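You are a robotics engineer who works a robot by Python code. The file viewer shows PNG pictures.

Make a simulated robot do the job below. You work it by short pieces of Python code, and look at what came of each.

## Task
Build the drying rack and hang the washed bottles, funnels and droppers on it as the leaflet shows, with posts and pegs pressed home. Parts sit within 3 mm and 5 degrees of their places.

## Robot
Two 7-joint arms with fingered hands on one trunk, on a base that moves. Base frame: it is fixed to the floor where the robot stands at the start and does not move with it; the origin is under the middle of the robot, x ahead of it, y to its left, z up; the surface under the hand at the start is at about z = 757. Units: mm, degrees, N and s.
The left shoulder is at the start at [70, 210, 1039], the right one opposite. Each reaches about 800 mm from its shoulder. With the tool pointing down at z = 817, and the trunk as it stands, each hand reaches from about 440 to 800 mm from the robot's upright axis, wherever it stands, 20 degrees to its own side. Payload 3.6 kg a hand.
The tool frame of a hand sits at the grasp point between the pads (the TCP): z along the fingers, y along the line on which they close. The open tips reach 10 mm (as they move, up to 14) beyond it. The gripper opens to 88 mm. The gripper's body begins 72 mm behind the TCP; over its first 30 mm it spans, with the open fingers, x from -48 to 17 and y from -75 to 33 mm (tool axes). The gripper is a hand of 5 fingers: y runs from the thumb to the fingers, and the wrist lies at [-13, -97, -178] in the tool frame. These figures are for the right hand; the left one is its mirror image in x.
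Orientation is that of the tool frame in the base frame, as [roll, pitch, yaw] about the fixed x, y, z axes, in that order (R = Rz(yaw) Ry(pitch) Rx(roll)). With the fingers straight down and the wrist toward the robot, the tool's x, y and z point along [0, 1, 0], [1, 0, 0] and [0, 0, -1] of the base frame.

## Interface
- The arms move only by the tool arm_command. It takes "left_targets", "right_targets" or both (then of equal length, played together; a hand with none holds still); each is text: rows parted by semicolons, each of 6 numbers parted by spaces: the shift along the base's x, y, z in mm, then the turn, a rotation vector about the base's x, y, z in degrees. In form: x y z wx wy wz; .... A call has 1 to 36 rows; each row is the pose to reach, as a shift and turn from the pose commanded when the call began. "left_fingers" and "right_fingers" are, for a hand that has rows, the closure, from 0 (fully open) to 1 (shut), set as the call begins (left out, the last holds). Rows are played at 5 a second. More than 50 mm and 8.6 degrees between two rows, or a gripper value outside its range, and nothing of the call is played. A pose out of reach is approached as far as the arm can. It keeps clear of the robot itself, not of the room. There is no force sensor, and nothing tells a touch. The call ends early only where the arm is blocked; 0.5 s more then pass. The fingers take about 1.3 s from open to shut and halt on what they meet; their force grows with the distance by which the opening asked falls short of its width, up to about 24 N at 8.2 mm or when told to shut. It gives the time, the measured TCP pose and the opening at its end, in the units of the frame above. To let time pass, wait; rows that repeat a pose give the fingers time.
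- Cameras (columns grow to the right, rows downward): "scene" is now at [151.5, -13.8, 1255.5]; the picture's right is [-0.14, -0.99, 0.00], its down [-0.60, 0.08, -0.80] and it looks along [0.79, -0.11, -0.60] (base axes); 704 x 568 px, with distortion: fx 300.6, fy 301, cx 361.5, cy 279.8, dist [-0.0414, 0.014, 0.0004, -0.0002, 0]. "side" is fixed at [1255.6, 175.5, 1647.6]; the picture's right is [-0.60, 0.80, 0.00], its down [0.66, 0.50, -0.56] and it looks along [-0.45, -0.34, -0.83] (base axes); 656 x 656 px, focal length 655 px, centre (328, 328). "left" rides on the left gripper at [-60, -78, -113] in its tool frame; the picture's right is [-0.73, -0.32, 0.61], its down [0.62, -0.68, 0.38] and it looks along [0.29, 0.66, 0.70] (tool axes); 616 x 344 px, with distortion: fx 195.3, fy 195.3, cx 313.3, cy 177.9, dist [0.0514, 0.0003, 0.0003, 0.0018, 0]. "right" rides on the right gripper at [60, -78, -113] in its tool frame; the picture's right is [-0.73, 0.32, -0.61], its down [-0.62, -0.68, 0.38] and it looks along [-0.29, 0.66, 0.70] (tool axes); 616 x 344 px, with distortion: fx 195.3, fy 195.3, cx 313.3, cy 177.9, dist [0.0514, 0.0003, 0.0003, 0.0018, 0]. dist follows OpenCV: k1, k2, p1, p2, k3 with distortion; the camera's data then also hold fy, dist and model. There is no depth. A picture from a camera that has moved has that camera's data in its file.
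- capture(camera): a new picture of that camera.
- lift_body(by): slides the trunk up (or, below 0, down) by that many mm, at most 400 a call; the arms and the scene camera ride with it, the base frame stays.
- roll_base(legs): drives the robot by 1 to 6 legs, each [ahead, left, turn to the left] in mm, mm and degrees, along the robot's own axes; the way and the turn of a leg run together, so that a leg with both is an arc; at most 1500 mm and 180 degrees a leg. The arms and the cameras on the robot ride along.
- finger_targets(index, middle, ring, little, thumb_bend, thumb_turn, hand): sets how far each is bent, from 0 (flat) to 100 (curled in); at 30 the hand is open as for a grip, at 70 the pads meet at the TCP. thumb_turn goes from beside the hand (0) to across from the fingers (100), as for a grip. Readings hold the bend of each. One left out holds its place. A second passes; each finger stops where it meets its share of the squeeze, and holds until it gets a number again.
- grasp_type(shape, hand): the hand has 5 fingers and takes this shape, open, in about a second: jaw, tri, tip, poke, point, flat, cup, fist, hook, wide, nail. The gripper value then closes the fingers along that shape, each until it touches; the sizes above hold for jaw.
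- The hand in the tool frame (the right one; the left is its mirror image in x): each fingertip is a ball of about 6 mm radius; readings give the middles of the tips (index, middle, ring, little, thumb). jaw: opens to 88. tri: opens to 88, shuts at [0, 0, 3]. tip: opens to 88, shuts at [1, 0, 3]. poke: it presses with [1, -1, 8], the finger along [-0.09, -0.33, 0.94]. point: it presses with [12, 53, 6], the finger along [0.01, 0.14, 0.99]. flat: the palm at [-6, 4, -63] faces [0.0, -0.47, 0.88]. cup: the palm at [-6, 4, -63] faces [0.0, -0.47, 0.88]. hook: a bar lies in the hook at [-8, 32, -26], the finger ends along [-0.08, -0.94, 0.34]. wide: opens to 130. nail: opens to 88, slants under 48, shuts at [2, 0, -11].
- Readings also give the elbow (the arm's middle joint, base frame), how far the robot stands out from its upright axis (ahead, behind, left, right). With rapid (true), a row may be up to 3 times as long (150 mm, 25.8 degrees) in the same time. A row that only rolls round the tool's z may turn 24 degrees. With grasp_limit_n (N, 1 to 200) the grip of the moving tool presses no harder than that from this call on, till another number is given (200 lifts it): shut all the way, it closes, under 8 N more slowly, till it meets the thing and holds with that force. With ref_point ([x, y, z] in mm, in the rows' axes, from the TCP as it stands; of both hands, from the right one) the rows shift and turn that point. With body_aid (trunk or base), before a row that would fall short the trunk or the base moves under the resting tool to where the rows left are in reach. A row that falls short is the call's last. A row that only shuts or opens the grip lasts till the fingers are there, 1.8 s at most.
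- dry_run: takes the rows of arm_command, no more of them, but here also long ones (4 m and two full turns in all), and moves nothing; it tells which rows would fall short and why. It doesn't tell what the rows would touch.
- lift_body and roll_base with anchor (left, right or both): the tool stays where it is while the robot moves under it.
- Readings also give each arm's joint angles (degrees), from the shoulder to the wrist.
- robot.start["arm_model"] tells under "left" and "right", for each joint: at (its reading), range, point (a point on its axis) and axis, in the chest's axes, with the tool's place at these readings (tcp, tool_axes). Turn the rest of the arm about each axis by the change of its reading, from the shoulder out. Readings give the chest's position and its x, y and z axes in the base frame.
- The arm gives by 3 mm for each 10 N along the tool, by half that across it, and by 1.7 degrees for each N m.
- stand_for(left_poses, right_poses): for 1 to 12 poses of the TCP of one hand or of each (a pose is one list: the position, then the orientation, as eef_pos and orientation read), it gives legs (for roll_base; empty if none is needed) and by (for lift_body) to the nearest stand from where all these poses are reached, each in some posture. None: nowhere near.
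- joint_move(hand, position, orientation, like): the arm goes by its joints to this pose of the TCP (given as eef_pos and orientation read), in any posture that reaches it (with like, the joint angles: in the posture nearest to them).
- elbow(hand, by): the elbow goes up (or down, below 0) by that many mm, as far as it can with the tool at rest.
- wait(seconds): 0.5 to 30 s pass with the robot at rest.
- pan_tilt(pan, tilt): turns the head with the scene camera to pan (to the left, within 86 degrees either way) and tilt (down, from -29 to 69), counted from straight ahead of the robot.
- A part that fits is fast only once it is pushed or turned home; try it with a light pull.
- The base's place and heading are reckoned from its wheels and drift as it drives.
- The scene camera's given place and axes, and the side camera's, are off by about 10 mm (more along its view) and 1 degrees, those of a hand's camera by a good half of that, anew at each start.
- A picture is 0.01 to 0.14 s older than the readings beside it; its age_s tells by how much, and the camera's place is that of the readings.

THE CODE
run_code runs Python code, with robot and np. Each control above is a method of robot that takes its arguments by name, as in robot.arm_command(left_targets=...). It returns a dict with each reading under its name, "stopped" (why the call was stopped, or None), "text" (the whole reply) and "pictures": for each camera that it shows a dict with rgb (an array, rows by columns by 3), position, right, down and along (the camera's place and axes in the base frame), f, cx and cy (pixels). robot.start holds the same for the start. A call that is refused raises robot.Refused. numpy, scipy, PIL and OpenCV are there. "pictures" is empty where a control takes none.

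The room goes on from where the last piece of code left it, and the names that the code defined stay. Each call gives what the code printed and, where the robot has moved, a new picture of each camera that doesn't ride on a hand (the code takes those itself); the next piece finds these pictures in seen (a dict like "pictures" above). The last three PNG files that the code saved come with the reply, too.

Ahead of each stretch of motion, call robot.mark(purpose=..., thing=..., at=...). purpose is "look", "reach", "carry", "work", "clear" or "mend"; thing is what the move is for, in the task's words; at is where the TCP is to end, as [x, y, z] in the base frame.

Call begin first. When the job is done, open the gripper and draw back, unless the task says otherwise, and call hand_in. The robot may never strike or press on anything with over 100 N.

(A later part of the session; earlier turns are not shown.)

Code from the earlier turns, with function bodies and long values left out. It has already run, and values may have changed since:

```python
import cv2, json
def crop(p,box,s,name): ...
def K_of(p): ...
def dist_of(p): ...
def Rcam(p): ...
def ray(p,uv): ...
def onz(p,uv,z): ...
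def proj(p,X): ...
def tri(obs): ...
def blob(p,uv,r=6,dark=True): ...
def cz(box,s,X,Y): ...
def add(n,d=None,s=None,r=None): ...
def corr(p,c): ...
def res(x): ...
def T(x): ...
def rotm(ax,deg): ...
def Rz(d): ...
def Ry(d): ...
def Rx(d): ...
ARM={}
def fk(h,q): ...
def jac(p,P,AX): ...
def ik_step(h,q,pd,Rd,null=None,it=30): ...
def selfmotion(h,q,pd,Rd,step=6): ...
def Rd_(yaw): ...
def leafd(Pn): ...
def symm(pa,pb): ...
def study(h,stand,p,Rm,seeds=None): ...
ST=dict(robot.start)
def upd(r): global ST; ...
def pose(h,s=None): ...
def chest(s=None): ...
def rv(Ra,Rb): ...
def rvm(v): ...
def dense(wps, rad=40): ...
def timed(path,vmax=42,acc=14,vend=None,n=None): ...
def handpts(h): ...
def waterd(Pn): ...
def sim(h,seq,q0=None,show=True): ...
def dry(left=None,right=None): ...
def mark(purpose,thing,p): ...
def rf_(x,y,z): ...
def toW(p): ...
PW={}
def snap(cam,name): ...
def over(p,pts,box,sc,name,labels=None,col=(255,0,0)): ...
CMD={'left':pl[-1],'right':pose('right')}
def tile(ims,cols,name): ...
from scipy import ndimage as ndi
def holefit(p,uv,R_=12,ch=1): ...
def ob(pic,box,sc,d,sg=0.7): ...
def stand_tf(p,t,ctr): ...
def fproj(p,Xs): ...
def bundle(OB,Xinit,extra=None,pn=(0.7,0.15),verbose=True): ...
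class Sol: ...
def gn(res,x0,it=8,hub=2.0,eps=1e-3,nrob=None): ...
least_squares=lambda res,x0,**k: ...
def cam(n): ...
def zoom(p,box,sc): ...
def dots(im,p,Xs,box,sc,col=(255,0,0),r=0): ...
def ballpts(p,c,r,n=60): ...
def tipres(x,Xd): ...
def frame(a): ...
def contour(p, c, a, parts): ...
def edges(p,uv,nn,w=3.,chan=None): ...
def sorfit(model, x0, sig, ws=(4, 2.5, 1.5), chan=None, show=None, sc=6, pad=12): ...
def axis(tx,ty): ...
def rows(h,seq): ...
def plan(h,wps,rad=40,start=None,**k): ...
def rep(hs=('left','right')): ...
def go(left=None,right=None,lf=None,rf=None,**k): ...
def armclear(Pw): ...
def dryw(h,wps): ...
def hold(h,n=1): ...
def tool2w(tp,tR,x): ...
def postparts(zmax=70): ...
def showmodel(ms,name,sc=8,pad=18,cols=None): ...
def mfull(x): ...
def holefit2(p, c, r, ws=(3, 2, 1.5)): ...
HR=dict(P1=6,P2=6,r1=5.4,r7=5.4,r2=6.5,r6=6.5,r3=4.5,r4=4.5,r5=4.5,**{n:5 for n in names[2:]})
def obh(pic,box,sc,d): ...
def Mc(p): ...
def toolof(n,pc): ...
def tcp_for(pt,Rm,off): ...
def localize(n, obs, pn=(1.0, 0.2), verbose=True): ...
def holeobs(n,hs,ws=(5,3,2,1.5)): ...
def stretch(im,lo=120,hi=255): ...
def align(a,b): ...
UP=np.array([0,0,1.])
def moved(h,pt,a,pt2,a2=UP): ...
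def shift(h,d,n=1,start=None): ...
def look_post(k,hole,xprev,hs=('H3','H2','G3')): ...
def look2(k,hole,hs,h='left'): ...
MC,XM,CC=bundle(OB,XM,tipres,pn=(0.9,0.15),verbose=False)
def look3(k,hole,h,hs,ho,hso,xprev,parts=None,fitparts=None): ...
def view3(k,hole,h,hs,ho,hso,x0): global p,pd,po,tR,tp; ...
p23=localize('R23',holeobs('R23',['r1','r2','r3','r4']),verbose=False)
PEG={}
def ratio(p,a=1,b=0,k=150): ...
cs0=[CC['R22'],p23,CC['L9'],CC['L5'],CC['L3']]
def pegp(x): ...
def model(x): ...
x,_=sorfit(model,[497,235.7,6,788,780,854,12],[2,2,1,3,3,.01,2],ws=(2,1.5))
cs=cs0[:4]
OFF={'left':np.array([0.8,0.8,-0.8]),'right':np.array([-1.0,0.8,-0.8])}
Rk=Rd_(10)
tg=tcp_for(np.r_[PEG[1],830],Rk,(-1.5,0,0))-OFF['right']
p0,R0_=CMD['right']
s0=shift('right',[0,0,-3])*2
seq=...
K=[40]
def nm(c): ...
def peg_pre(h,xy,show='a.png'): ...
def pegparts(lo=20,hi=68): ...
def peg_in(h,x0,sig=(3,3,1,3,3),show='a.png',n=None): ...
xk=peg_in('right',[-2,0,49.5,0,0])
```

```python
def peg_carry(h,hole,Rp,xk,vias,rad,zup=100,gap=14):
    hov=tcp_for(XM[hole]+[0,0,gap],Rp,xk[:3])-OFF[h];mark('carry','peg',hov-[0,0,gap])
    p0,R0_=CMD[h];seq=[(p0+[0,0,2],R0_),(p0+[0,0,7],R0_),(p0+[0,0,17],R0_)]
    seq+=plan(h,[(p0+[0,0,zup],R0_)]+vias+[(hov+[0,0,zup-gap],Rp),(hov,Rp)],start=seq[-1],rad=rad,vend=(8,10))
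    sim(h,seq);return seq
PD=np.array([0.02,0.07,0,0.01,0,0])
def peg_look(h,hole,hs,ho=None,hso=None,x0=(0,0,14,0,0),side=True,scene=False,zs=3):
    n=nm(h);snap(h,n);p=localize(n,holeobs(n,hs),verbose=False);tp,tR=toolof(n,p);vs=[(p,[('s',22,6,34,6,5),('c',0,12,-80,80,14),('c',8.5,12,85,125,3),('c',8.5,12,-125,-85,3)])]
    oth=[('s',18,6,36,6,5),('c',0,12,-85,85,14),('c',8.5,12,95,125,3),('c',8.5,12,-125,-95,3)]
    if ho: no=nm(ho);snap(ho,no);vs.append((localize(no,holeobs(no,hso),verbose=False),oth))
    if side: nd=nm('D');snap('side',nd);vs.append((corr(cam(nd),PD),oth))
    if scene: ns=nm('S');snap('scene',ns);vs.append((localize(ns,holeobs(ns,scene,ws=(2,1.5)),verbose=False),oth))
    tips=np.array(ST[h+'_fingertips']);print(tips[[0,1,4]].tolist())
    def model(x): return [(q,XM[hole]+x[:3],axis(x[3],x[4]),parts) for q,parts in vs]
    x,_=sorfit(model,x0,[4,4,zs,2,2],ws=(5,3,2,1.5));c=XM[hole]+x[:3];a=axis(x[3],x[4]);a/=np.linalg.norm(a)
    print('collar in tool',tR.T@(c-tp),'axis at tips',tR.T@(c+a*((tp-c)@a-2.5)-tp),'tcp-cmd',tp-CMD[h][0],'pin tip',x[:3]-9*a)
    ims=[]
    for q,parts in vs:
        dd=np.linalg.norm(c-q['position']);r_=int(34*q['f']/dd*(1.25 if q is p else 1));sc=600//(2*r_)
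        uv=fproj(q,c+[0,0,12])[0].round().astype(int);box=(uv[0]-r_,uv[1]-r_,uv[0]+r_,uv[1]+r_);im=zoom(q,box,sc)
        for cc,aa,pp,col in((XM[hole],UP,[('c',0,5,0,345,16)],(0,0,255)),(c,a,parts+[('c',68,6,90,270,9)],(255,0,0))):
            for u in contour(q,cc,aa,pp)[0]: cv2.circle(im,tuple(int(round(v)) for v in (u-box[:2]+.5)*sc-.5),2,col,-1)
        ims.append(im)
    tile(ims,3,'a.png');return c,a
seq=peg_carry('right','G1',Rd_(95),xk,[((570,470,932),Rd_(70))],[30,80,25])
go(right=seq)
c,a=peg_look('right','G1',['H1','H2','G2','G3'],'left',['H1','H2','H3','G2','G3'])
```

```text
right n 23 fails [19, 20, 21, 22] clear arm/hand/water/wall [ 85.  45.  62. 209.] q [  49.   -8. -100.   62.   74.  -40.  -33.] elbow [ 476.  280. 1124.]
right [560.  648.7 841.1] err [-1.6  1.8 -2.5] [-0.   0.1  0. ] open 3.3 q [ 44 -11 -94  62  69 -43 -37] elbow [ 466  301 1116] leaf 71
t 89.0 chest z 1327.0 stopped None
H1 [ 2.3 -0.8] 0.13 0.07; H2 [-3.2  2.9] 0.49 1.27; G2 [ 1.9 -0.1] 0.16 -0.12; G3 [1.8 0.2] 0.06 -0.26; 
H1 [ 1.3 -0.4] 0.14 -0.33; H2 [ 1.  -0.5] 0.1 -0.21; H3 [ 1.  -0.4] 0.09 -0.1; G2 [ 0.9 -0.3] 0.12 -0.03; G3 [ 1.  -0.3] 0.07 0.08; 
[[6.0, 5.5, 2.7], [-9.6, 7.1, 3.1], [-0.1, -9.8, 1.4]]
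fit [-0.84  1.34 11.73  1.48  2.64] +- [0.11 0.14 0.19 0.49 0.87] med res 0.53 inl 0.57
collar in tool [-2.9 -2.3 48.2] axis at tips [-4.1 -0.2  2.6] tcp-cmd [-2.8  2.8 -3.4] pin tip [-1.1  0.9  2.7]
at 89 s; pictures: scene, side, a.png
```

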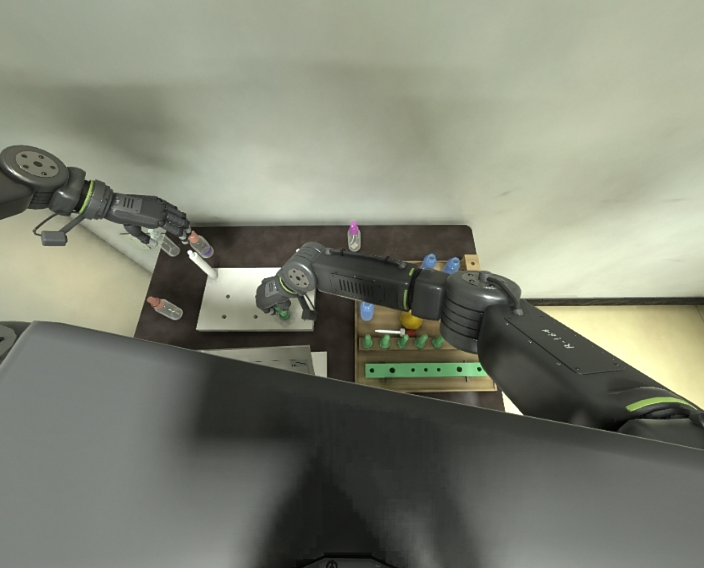

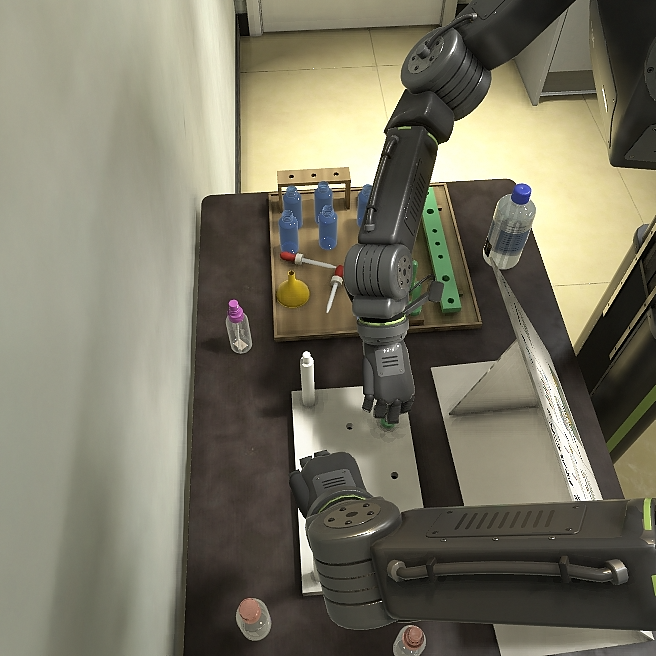

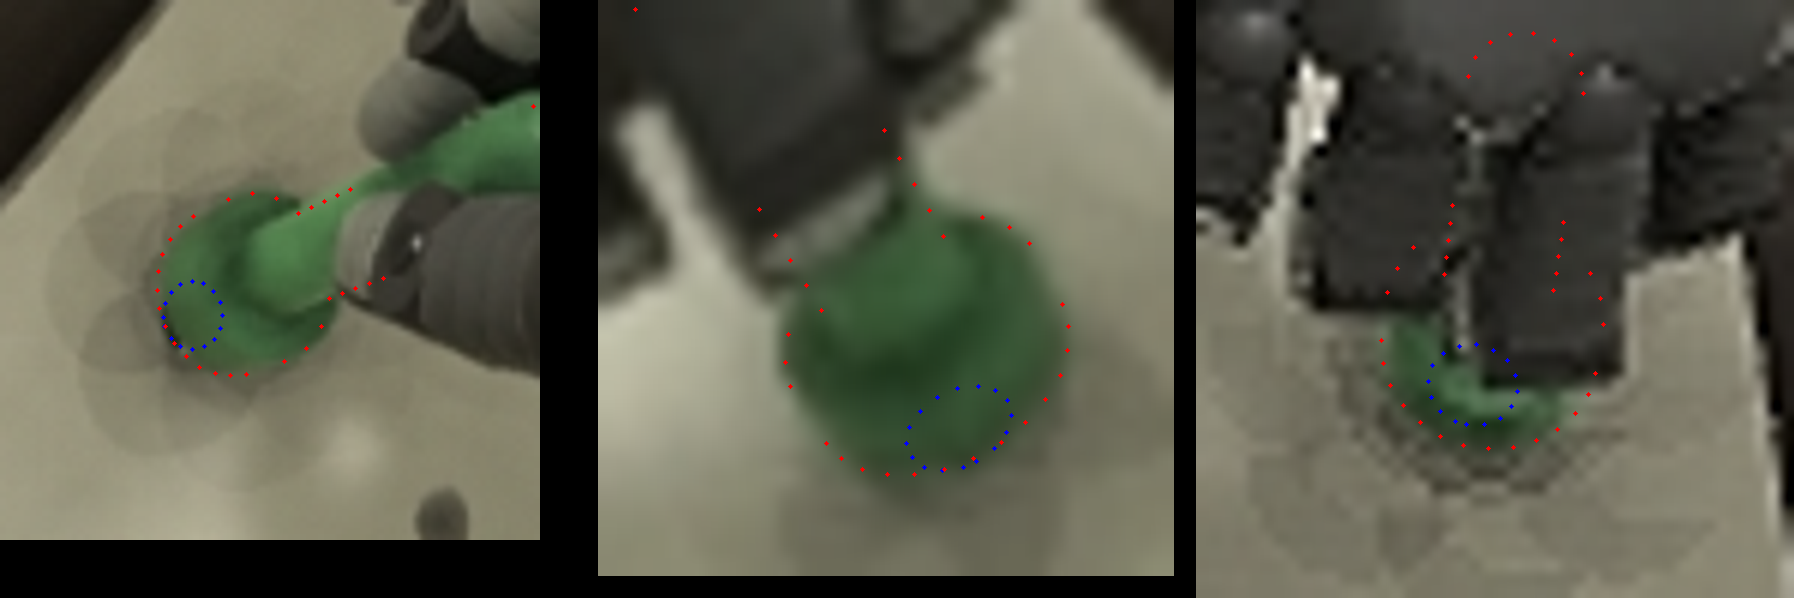

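```python
def holeobs(n,hs,ws=(5,3,2,1.5),verbose=False):
    p_=cam(n);o=[];ds=[]
    for h in hs:
        uv0=fproj(p_,XM[h])[0];H_,W_=p_['rgb'].shape[:2]
        if not(8<uv0[0]<W_-8 and 8<uv0[1]<H_-8): continue
        uv,x,rs,dr=holefit2(p_,XM[h],HR[h],ws)
        g=p_['rgb'][:,:,1].astype(float);ring=contour(p_,x,UP,[('c',0,HR[h]*1.9,0,330,12)])[0];rv_=ndi.map_coordinates(g,[ring[:,1],ring[:,0]],order=1,mode='nearest');cv_=ndi.map_coordinates(g,[[uv[1]],[uv[0]]],order=1)[0]
        if rs<0.25 and -0.9<dr<0.5 and rv_.min()>cv_*1.25+5: o.append((XM[h],uv,0.25,h));ds.append(x[:2]-XM[h][:2])
    if len(o)>2:
        md=np.median(ds,0);o=[a for a,d in zip(o,ds) if np.linalg.norm(d-md)<1.8]
    if verbose: print(n,[a[3] for a in o])
    return o
def circum(h):
    t=np.array(ST[h+'_fingertips'])[[0,1,4],:2];A=2*(t[1:]-t[0]);b=(t[1:]**2).sum(1)-(t[0]**2).sum();c=np.linalg.solve(A,b);return c,np.linalg.norm(t[0]-c)
def peg_look(h,hole,hs,ho=None,hso=None,x0=(-2,-2,49),side=55,scene=None,zs=1.0,n=None,oth=85):
    n=nm(h);snap(h,n);p=localize(n,holeobs(n,hs,verbose=True),verbose=False);tp,tR=toolof(n,p);sg=1 if h=='right' else -1
    vs=[(p,[('c',0,12,-80,80,16),('c',8.5,12,85*sg,120*sg,3),('c',8.5,12,-115*sg,-85*sg,3),('s',22,6,30,6,3,sg)])]
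    if ho: no=nm(ho);snap(ho,no);vs.append((localize(no,holeobs(no,hso,verbose=True),verbose=False),[('c',0,12,-oth,oth,14),('c',8.5,12,95,115,2),('c',8.5,12,-115,-95,2)]))
    if side: nd=nm('D');snap('side',nd);vs.append((corr(cam(nd),PD),[('c',0,12,-side,side,8)]))
    if scene: ns=nm('S');snap('scene',ns);vs.append((localize(ns,holeobs(ns,scene,ws=(2,1.5),verbose=True),verbose=False),[('c',0,12,-80,80,8)]))
    cc_,rr=circum(h);print('tips centre',cc_,round(rr,1))
    def ca(x):
        c=tp+tR@x[:3];a=tp+tR@np.r_[x[3:5],2.8]-c;return c,a/np.linalg.norm(a)
    def model(x): return [(q,*ca(x),parts) for q,parts in vs]
    x,_=sorfit(model,np.r_[x0[:3],cc_],[4,4,zs,.6,.6],ws=(5,3,2,1.5));c,a=ca(x)
    print('collar',c-XM[hole],'lean',a[:2]*57.3,'pin tip',c-9*a-XM[hole],'tcp-cmd',tp-CMD[h][0])
    ims=[]
    for q,parts in vs:
        dd=np.linalg.norm(c-q['position']);r_=int(30*q['f']/dd*(1.8 if q is p else 1));sc=max(1,560//(2*r_))
        uv=fproj(q,c+[0,0,30 if q is p else 8])[0].round().astype(int);box=(uv[0]-r_,uv[1]-r_,uv[0]+r_,uv[1]+r_);im=zoom(q,box,sc)
        for cc,aa,pp,col in((XM[hole],UP,[('c',0,5,0,345,16)],(0,0,255)),(c,a,parts+([('c',68,6,90,270,9)] if q is p else []),(255,0,0))):
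            for u in contour(q,cc,aa,pp)[0]: cv2.circle(im,tuple(int(round(v)) for v in (u-box[:2]+.5)*sc-.5),2,col,-1)
        ims.append(im)
    tile(ims,len(ims),'a.png');return c,a,x
ALL=['H1','H2','H3','G1','G2','G3']
c,a,xk=peg_look('right','G1',['H1','G2','G3'],'left',['H1','H2','H3','G2','G3'],x0=[-2.5,-2,49])
```

```text
R46 ['H1', 'G3']
L47 ['H1', 'H2', 'H3', 'G2', 'G3']
tips centre [-2.4  0. ] 10.1
fit [-3.24 -2.26 48.13 -3.78 -1.25] +- [0.12 0.13 0.2  0.47 0.49] med res 0.26 inl 0.69
collar [-0.6  1.6 11.6] lean [0.8 1.3] pin tip [-0.8  1.4  2.6] tcp-cmd [-2.9  3.  -3.5]
at 89 s; pictures: a.png
```

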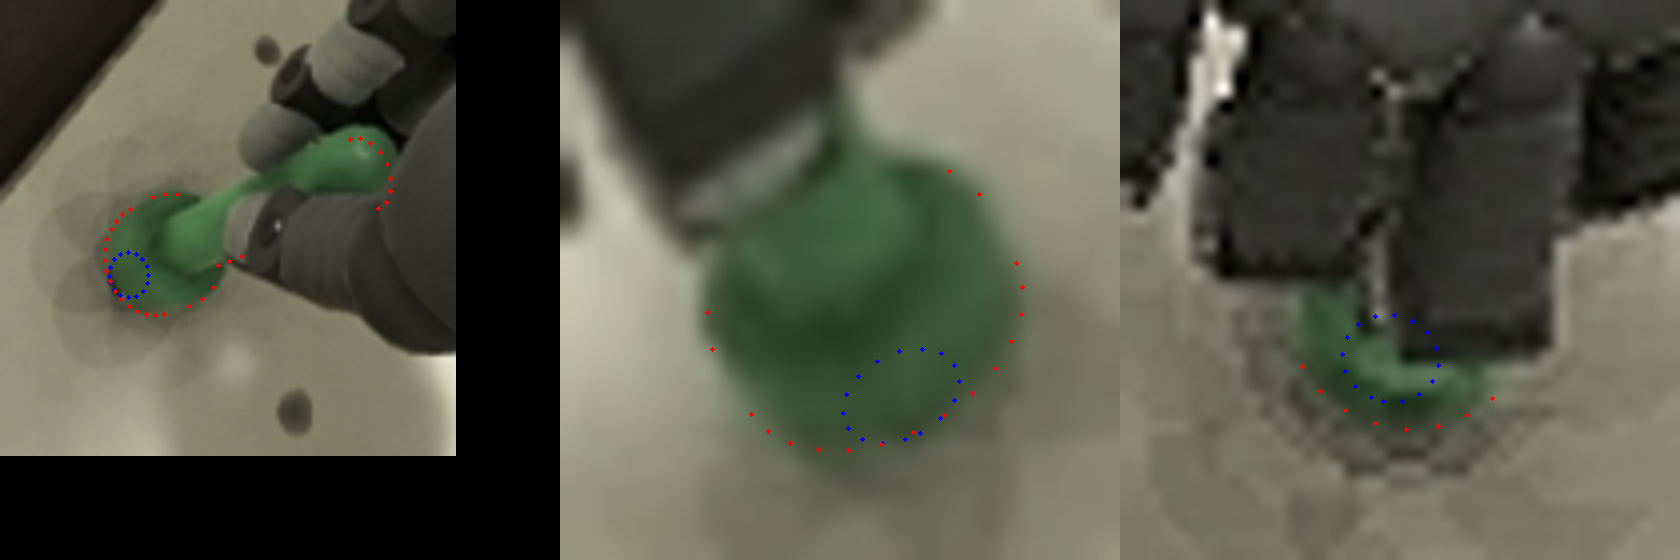

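```python
def peg_look(h,hole,hs,ho=None,hso=None,x0=(-2,-2,49),side=55,scene=None,zs=1.0,oth=85):
    n=nm(h);snap(h,n);p=localize(n,holeobs(n,hs,verbose=True),verbose=False);tp,tR=toolof(n,p);sg=1 if h=='right' else -1
    vs=[(p,[('c',0,12,-80,80,16),('c',8.5,12,85*sg,120*sg,3),('c',8.5,12,-115*sg,-85*sg,3),('s',22,6,30,6,3,sg),('c',69,6.2,100*sg,170*sg,5)])]
    if ho: no=nm(ho);snap(ho,no);vs.append((localize(no,holeobs(no,hso,verbose=True),verbose=False),[('c',0,12,-oth,oth,14),('c',8.5,12,95,115,2),('c',8.5,12,-115,-95,2)]))
    if side: nd=nm('D');snap('side',nd);vs.append((corr(cam(nd),PD),[('c',0,12,-side,side,8)]))
    if scene: ns=nm('S');snap('scene',ns);vs.append((localize(ns,holeobs(ns,scene,ws=(2,1.5),verbose=True),verbose=False),[('c',0,12,-80,80,8)]))
    cc_,rr=circum(h);print('tips centre',cc_,round(rr,1))
    def ca(x):
        c=tp+tR@x[:3];a=tp+tR@np.r_[x[3:5],2.8]-c;return c,a/np.linalg.norm(a)
    def model(x): return [(q,*ca(x),parts) for q,parts in vs]
    x,_=sorfit(model,np.r_[x0[:3],cc_],[4,4,zs,1,1],ws=(5,3,2,1.5),chan=[-1.5,2,-0.5]);c,a=ca(x)
    print('collar',c-XM[hole],'lean',a[:2]*57.3,'pin tip',c-9*a-XM[hole],'tcp-cmd',tp-CMD[h][0])
    ims=[]
    for q,parts in vs:
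        dd=np.linalg.norm(c-q['position']);r_=int(24*q['f']/dd*(1.8 if q is p else 1));sc=max(1,600//(2*r_))
        uv=fproj(q,c+[0,0,36 if q is p else 6])[0].round().astype(int);box=(uv[0]-r_,uv[1]-r_,uv[0]+r_,uv[1]+r_);im=zoom(q,box,sc)
        for cc,aa,pp,col in((XM[hole],UP,[('c',0,5,0,345,16)],(0,0,255)),(c,a,parts,(255,0,0))):
            for u in contour(q,cc,aa,pp)[0]: cv2.circle(im,tuple(int(round(v)) for v in (u-box[:2]+.5)*sc-.5),2,col,-1)
        ims.append(im)
    tile(ims,len(ims),'a.png');return c,a,x
c,a,xk=peg_look('right','G1',['H1','G2','G3'],'left',['H1','H2','H3','G2','G3'],x0=[-2.5,-2,49])
```

```text
R49 ['H1', 'G3']
L50 ['H1', 'H2', 'H3', 'G2', 'G3']
tips centre [-2.4  0. ] 10.1
fit [-3.35 -2.2  46.65 -1.91  0.48] +- [0.09 0.1  0.18 0.14 0.26] med res 0.12 inl 0.93
collar [-0.5  1.7 13.1] lean [-1.9  3.3] pin tip [-0.2  1.2  4.1] tcp-cmd [-2.9  3.  -3.5]
at 89 s; pictures: a.png
```

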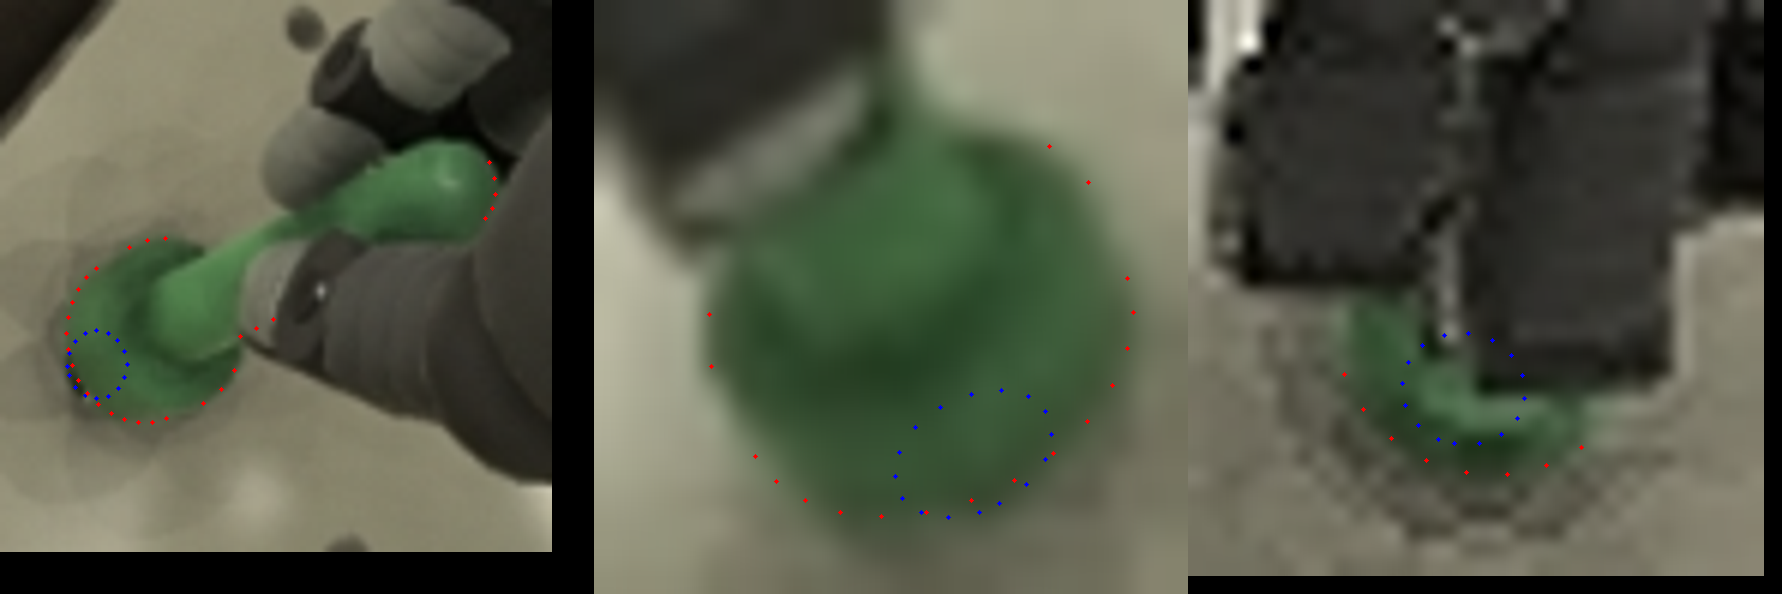

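```python
def pegview(sg): return [('c',0,12,-80,80,16),('c',8.5,12,85*sg,115*sg,3),('c',8.5,12,-120*sg,-85*sg,3),('s',20,6,32,6,4,-sg),('c',69,6.2,-175*sg,-90*sg,7)]
def peg_look(h,hole,hs,ho=None,hso=None,x0=(-2,-2,49),side=55,scene=None,zs=1.0,oth=85):
    n=nm(h);snap(h,n);p=localize(n,holeobs(n,hs,verbose=True),verbose=False);tp,tR=toolof(n,p);sg=1 if h=='right' else -1
    vs=[(p,pegview(sg))]
    if ho: no=nm(ho);snap(ho,no);vs.append((localize(no,holeobs(no,hso,verbose=True),verbose=False),[('c',0,12,-oth,oth,14),('c',8.5,12,95,115,2),('c',8.5,12,-115,-95,2)]))
    if side: nd=nm('D');snap('side',nd);vs.append((corr(cam(nd),PD),[('c',0,12,-side,side,8)]))
    if scene: ns=nm('S');snap('scene',ns);vs.append((localize(ns,holeobs(ns,scene,ws=(2,1.5),verbose=True),verbose=False),[('c',0,12,-80,80,8)]))
    cc_,rr=circum(h);print('tips centre',cc_,round(rr,1))
    def ca(x):
        c=tp+tR@x[:3];a=tp+tR@np.r_[x[3:5],2.8]-c;return c,a/np.linalg.norm(a)
    def model(x): return [(q,*ca(x),parts) for q,parts in vs]
    x,_=sorfit(model,np.r_[x0[:3],cc_],[4,4,zs,.7,.7],ws=(5,3,2,1.5),chan=[-1.5,2,-0.5]);c,a=ca(x)
    print('collar',c-XM[hole],'lean',a[:2]*57.3,'pin tip',c-9*a-XM[hole],'tcp-cmd',tp-CMD[h][0])
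    ims=[]
    for q,parts in vs:
        dd=np.linalg.norm(c-q['position']);r_=int(24*q['f']/dd*(1.8 if q is p else 1));sc=max(1,600//(2*r_))
        uv=fproj(q,c+[0,0,36 if q is p else 6])[0].round().astype(int);box=(uv[0]-r_,uv[1]-r_,uv[0]+r_,uv[1]+r_);im=zoom(q,box,sc)
        for cc,aa,pp,col in((XM[hole],UP,[('c',0,5,0,345,16)],(0,0,255)),(c,a,parts,(255,0,0))):
            for u in contour(q,cc,aa,pp)[0]: cv2.circle(im,tuple(int(round(v)) for v in (u-box[:2]+.5)*sc-.5),2,col,-1)
        ims.append(im)
    tile(ims,len(ims),'a.png');return c,a,x
c,a,xk=peg_look('right','G1',['H1','G2','G3'],'left',['H1','H2','H3','G2','G3'],x0=[-2.5,-2,48.5],zs=.5)
```

```text
R52 ['H1', 'G3']
L53 ['H1', 'H2', 'H3', 'G2', 'G3']
tips centre [-2.4  0. ] 10.1
fit [-3.17 -1.98 46.8  -3.09 -0.52] +- [0.09 0.09 0.17 0.16 0.16] med res 0.19 inl 0.97
collar [-0.7  1.9 13. ] lean [-0.   1.9] pin tip [-0.7  1.6  4. ] tcp-cmd [-2.9  3.  -3.5]
at 89 s; pictures: a.png
```

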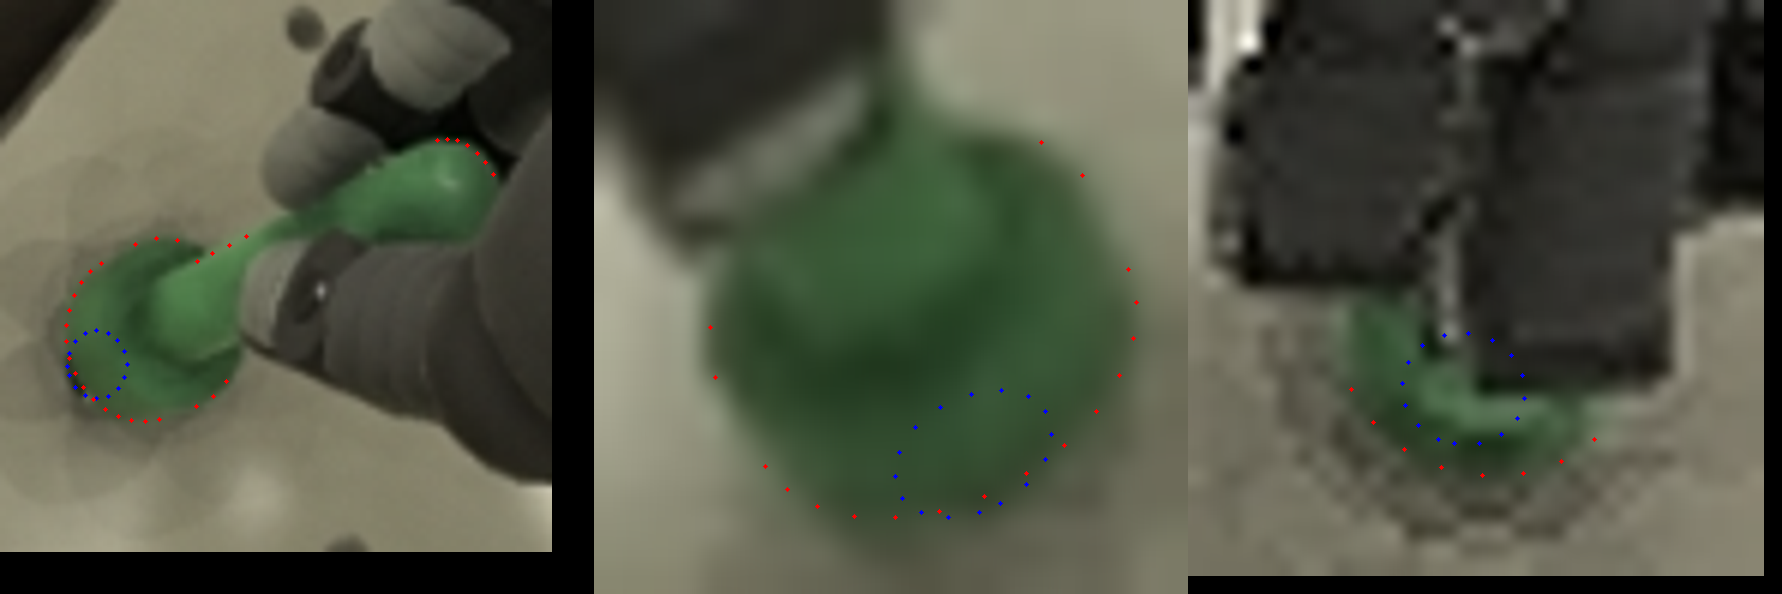

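```python
def peg_enter(h,hole,c,a,depth=5,gain=1.0):
    a2=a*(1-gain)+UP*gain;pt=c-9*a;t=moved(h,pt,a,XM[hole]+[0,0,2.5],a2);mark('work','peg',t[0]-[0,0,12])
    seq=timed(dense([CMD[h],t]),n=3);seq+=shift(h,[0,0,-2.5-depth],4,seq[-1]);go(**{h:seq})
peg_enter('right','G1',c,a)
c,a,xk=peg_look('right','G1',['H1','G2','G3'],'left',['H1','H2','H3','G2','G3'],x0=xk,zs=1)
```

```text
right [560.9 645.9 835.7] err [-1.5  2.5  1.1] [ 0.1  0.2 -0.1] open 3.3 q [ 43 -10 -93  61  71 -41 -41] elbow [ 460  294 1107] leaf 74
t 90.7 chest z 1327.0 stopped None
R55 ['H1', 'G3']
L56 ['H1', 'H2', 'H3', 'G2', 'G3']
tips centre [-2.6 -0.1] 10.0
fit [-3.13 -2.1  47.67 -3.66 -1.75] +- [0.09 0.09 0.17 0.17 0.15] med res 0.16 inl 0.97
collar [0.1 0.  7.3] lean [ 1.  -1.6] pin tip [-0.1  0.3 -1.7] tcp-cmd [-2.7  3.1  0.8]
at 91 s; pictures: scene, side, a.png
```

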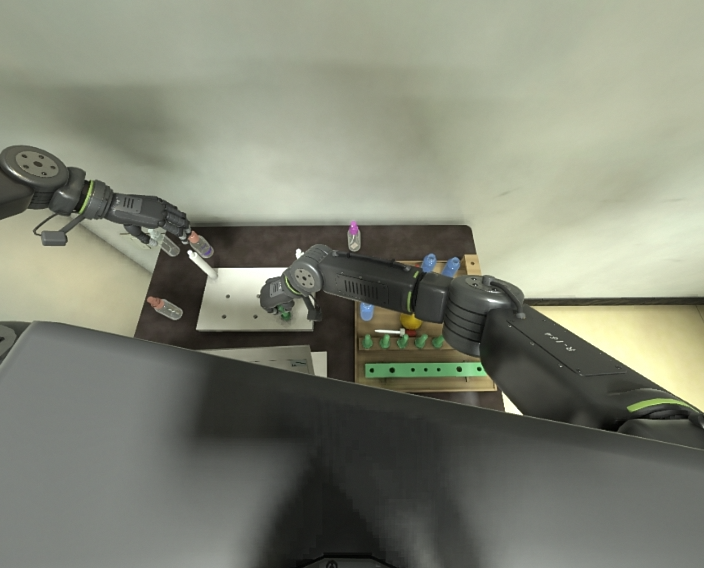

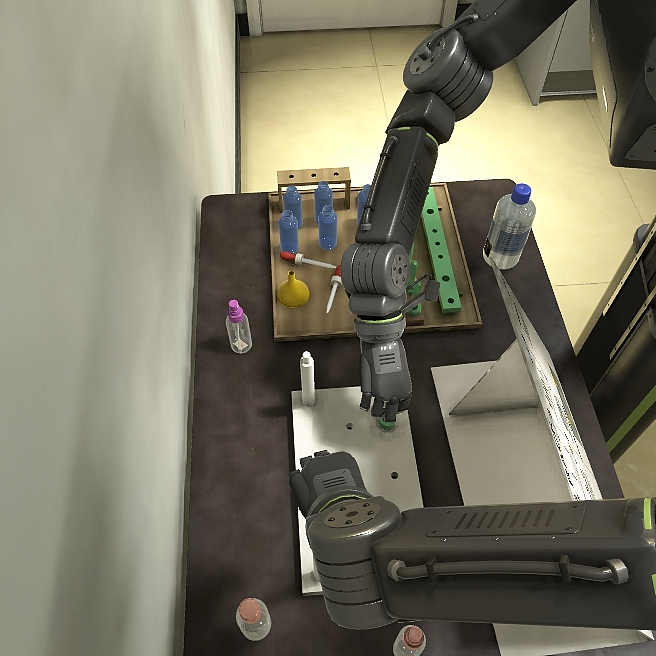

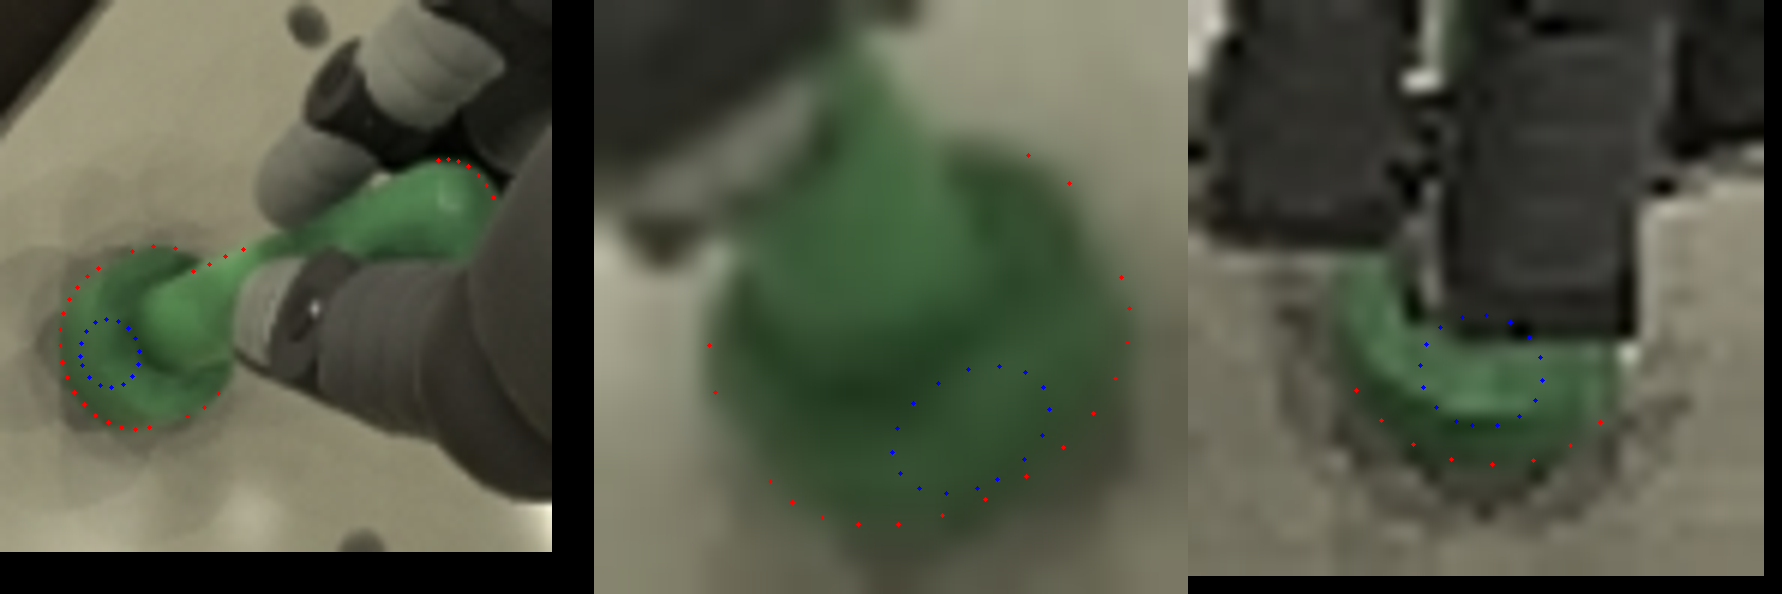

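```python
ns=nm('S');snap('scene',ns)
ims=[]
for n_ in('L53','L56'):
    q=cam(n_);uv=fproj(q,XM['G1']+[0,0,6])[0].round().astype(int);im=zoom(q,(uv[0]-14,uv[1]-14,uv[0]+14,uv[1]+14),20);ims.append(np.clip(im.astype(float)*1.9-40,0,255).astype(np.uint8))
q=cam(ns);uv=fproj(q,XM['G1']+[0,0,6])[0].round().astype(int);im=zoom(q,(uv[0]-14,uv[1]-14,uv[0]+14,uv[1]+14),20);ims.append(im)
tile(ims,3,'a.png')
crop(PW['R55'],(100,0,616,344),2.5,'b.png')
```

```text
at 91 s; pictures: a.png, b.png
```

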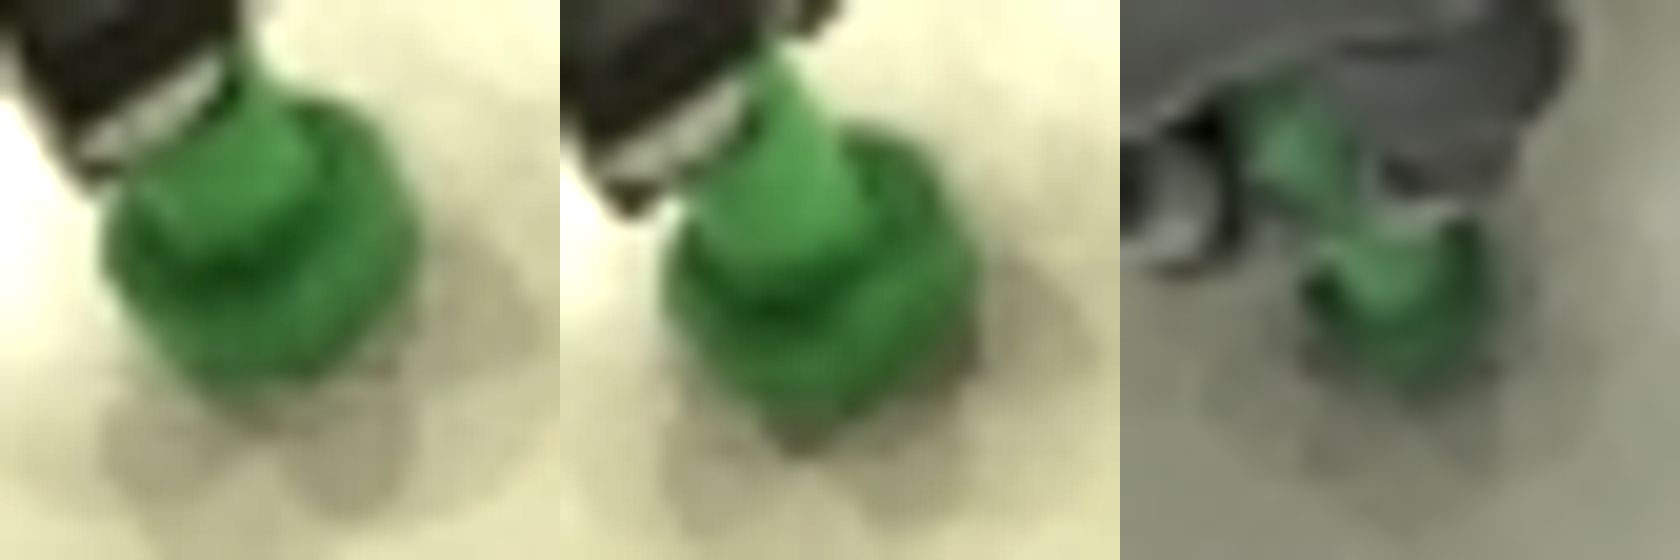

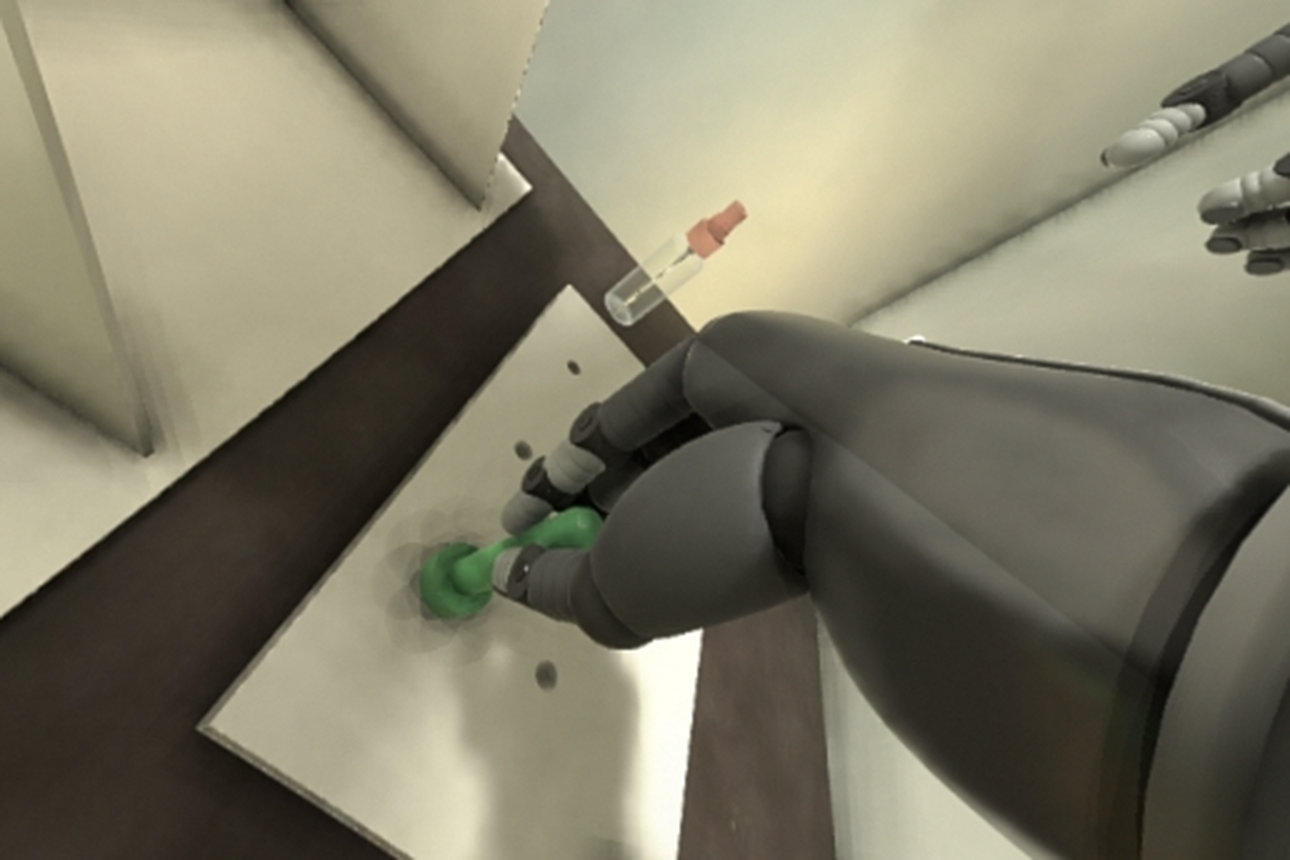

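```python
s1=shift('right',[0,0,3],2);s2=shift('right',[-0.7,1.2,0],2,s1[-1])
go(right=s1+s2)
c,a,xk=peg_look('right','G1',['H1','G2','G3'],'left',['H1','H2','H3','G2','G3'],x0=xk,zs=1)
```

```text
right [562.3 644.5 836.5] err [ 0.6 -0.  -1.1] [0.  0.3 0.1] open 3.2 q [ 43 -10 -93  62  71 -41 -40] elbow [ 461  293 1108] leaf 74
t 91.6 chest z 1326.0 stopped None
R59 ['H1', 'G3']
L60 ['H1', 'H2', 'H3', 'G2', 'G3']
tips centre [-2.6 -0.1] 10.0
fit [-1.42 -1.04 48.61 -1.72 -0.67] +- [0.09 0.1  0.17 0.17 0.15] med res 0.12 inl 0.98
collar [ 0.1 -0.   7. ] lean [ 0.7 -1.5] pin tip [-0.   0.2 -2. ] tcp-cmd [-0.2  1.  -1.6]
at 92 s; pictures: scene, side, a.png
```

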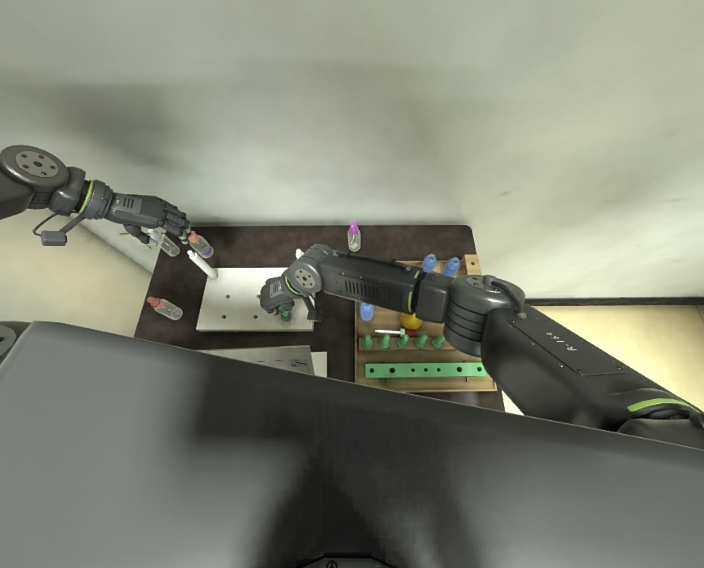

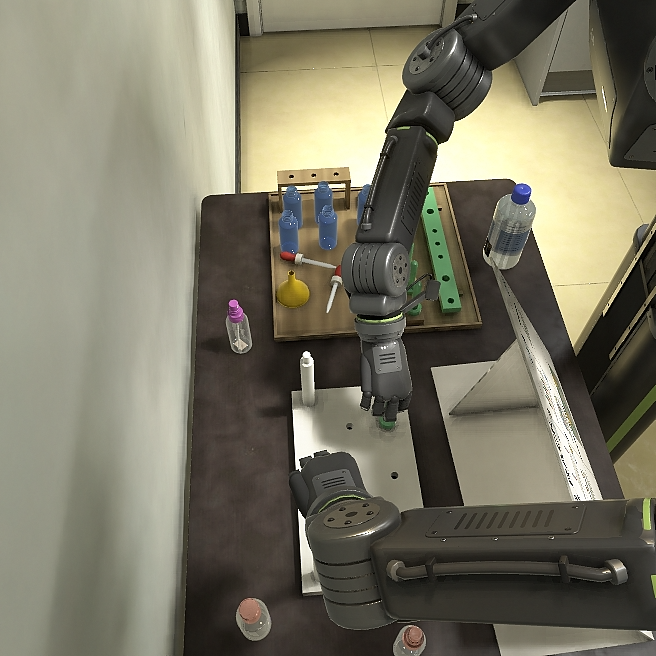

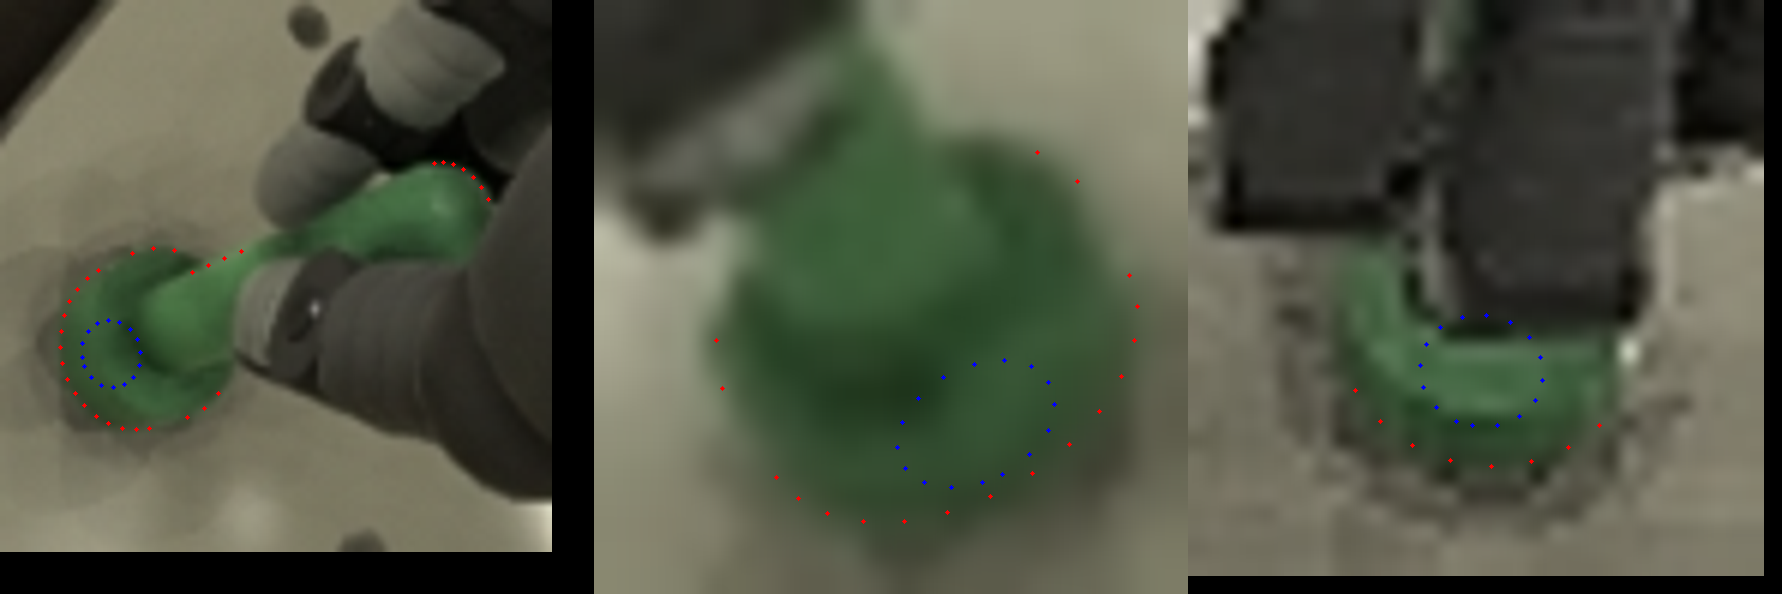

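```python
s1=shift('right',[-0.6,1.3,0],2);s2=shift('right',[0,0,-6],4,s1[-1])
go(right=s1+s2,grasp_limit_n=10)
c,a,xk=peg_look('right','G1',['H1','G2','G3'],'left',['H1','H2','H3','G2','G3'],x0=xk,zs=1)
```

```text
right [559.6 647.  835.2] err [-1.4  1.1  3.6] [0.1 0.2 0. ] open 3.4 q [ 43 -10 -93  61  71 -41 -41] elbow [ 457  294 1110] leaf 71
t 93.1 chest z 1327.0 stopped None
R62 ['H1', 'G3']
L63 ['H1', 'H2', 'H3', 'G2', 'G3']
tips centre [-2.3 -0.3] 9.8
fit [-3.9  -3.15 47.48 -2.9  -0.56] +- [0.1  0.1  0.2  0.17 0.18] med res 0.17 inl 0.93
collar [-0.4  0.4  6.5] lean [-1.2  1.1] pin tip [-0.2  0.2 -2.5] tcp-cmd [-2.8  2.   2.8]
at 93 s; pictures: scene, side, a.png
```

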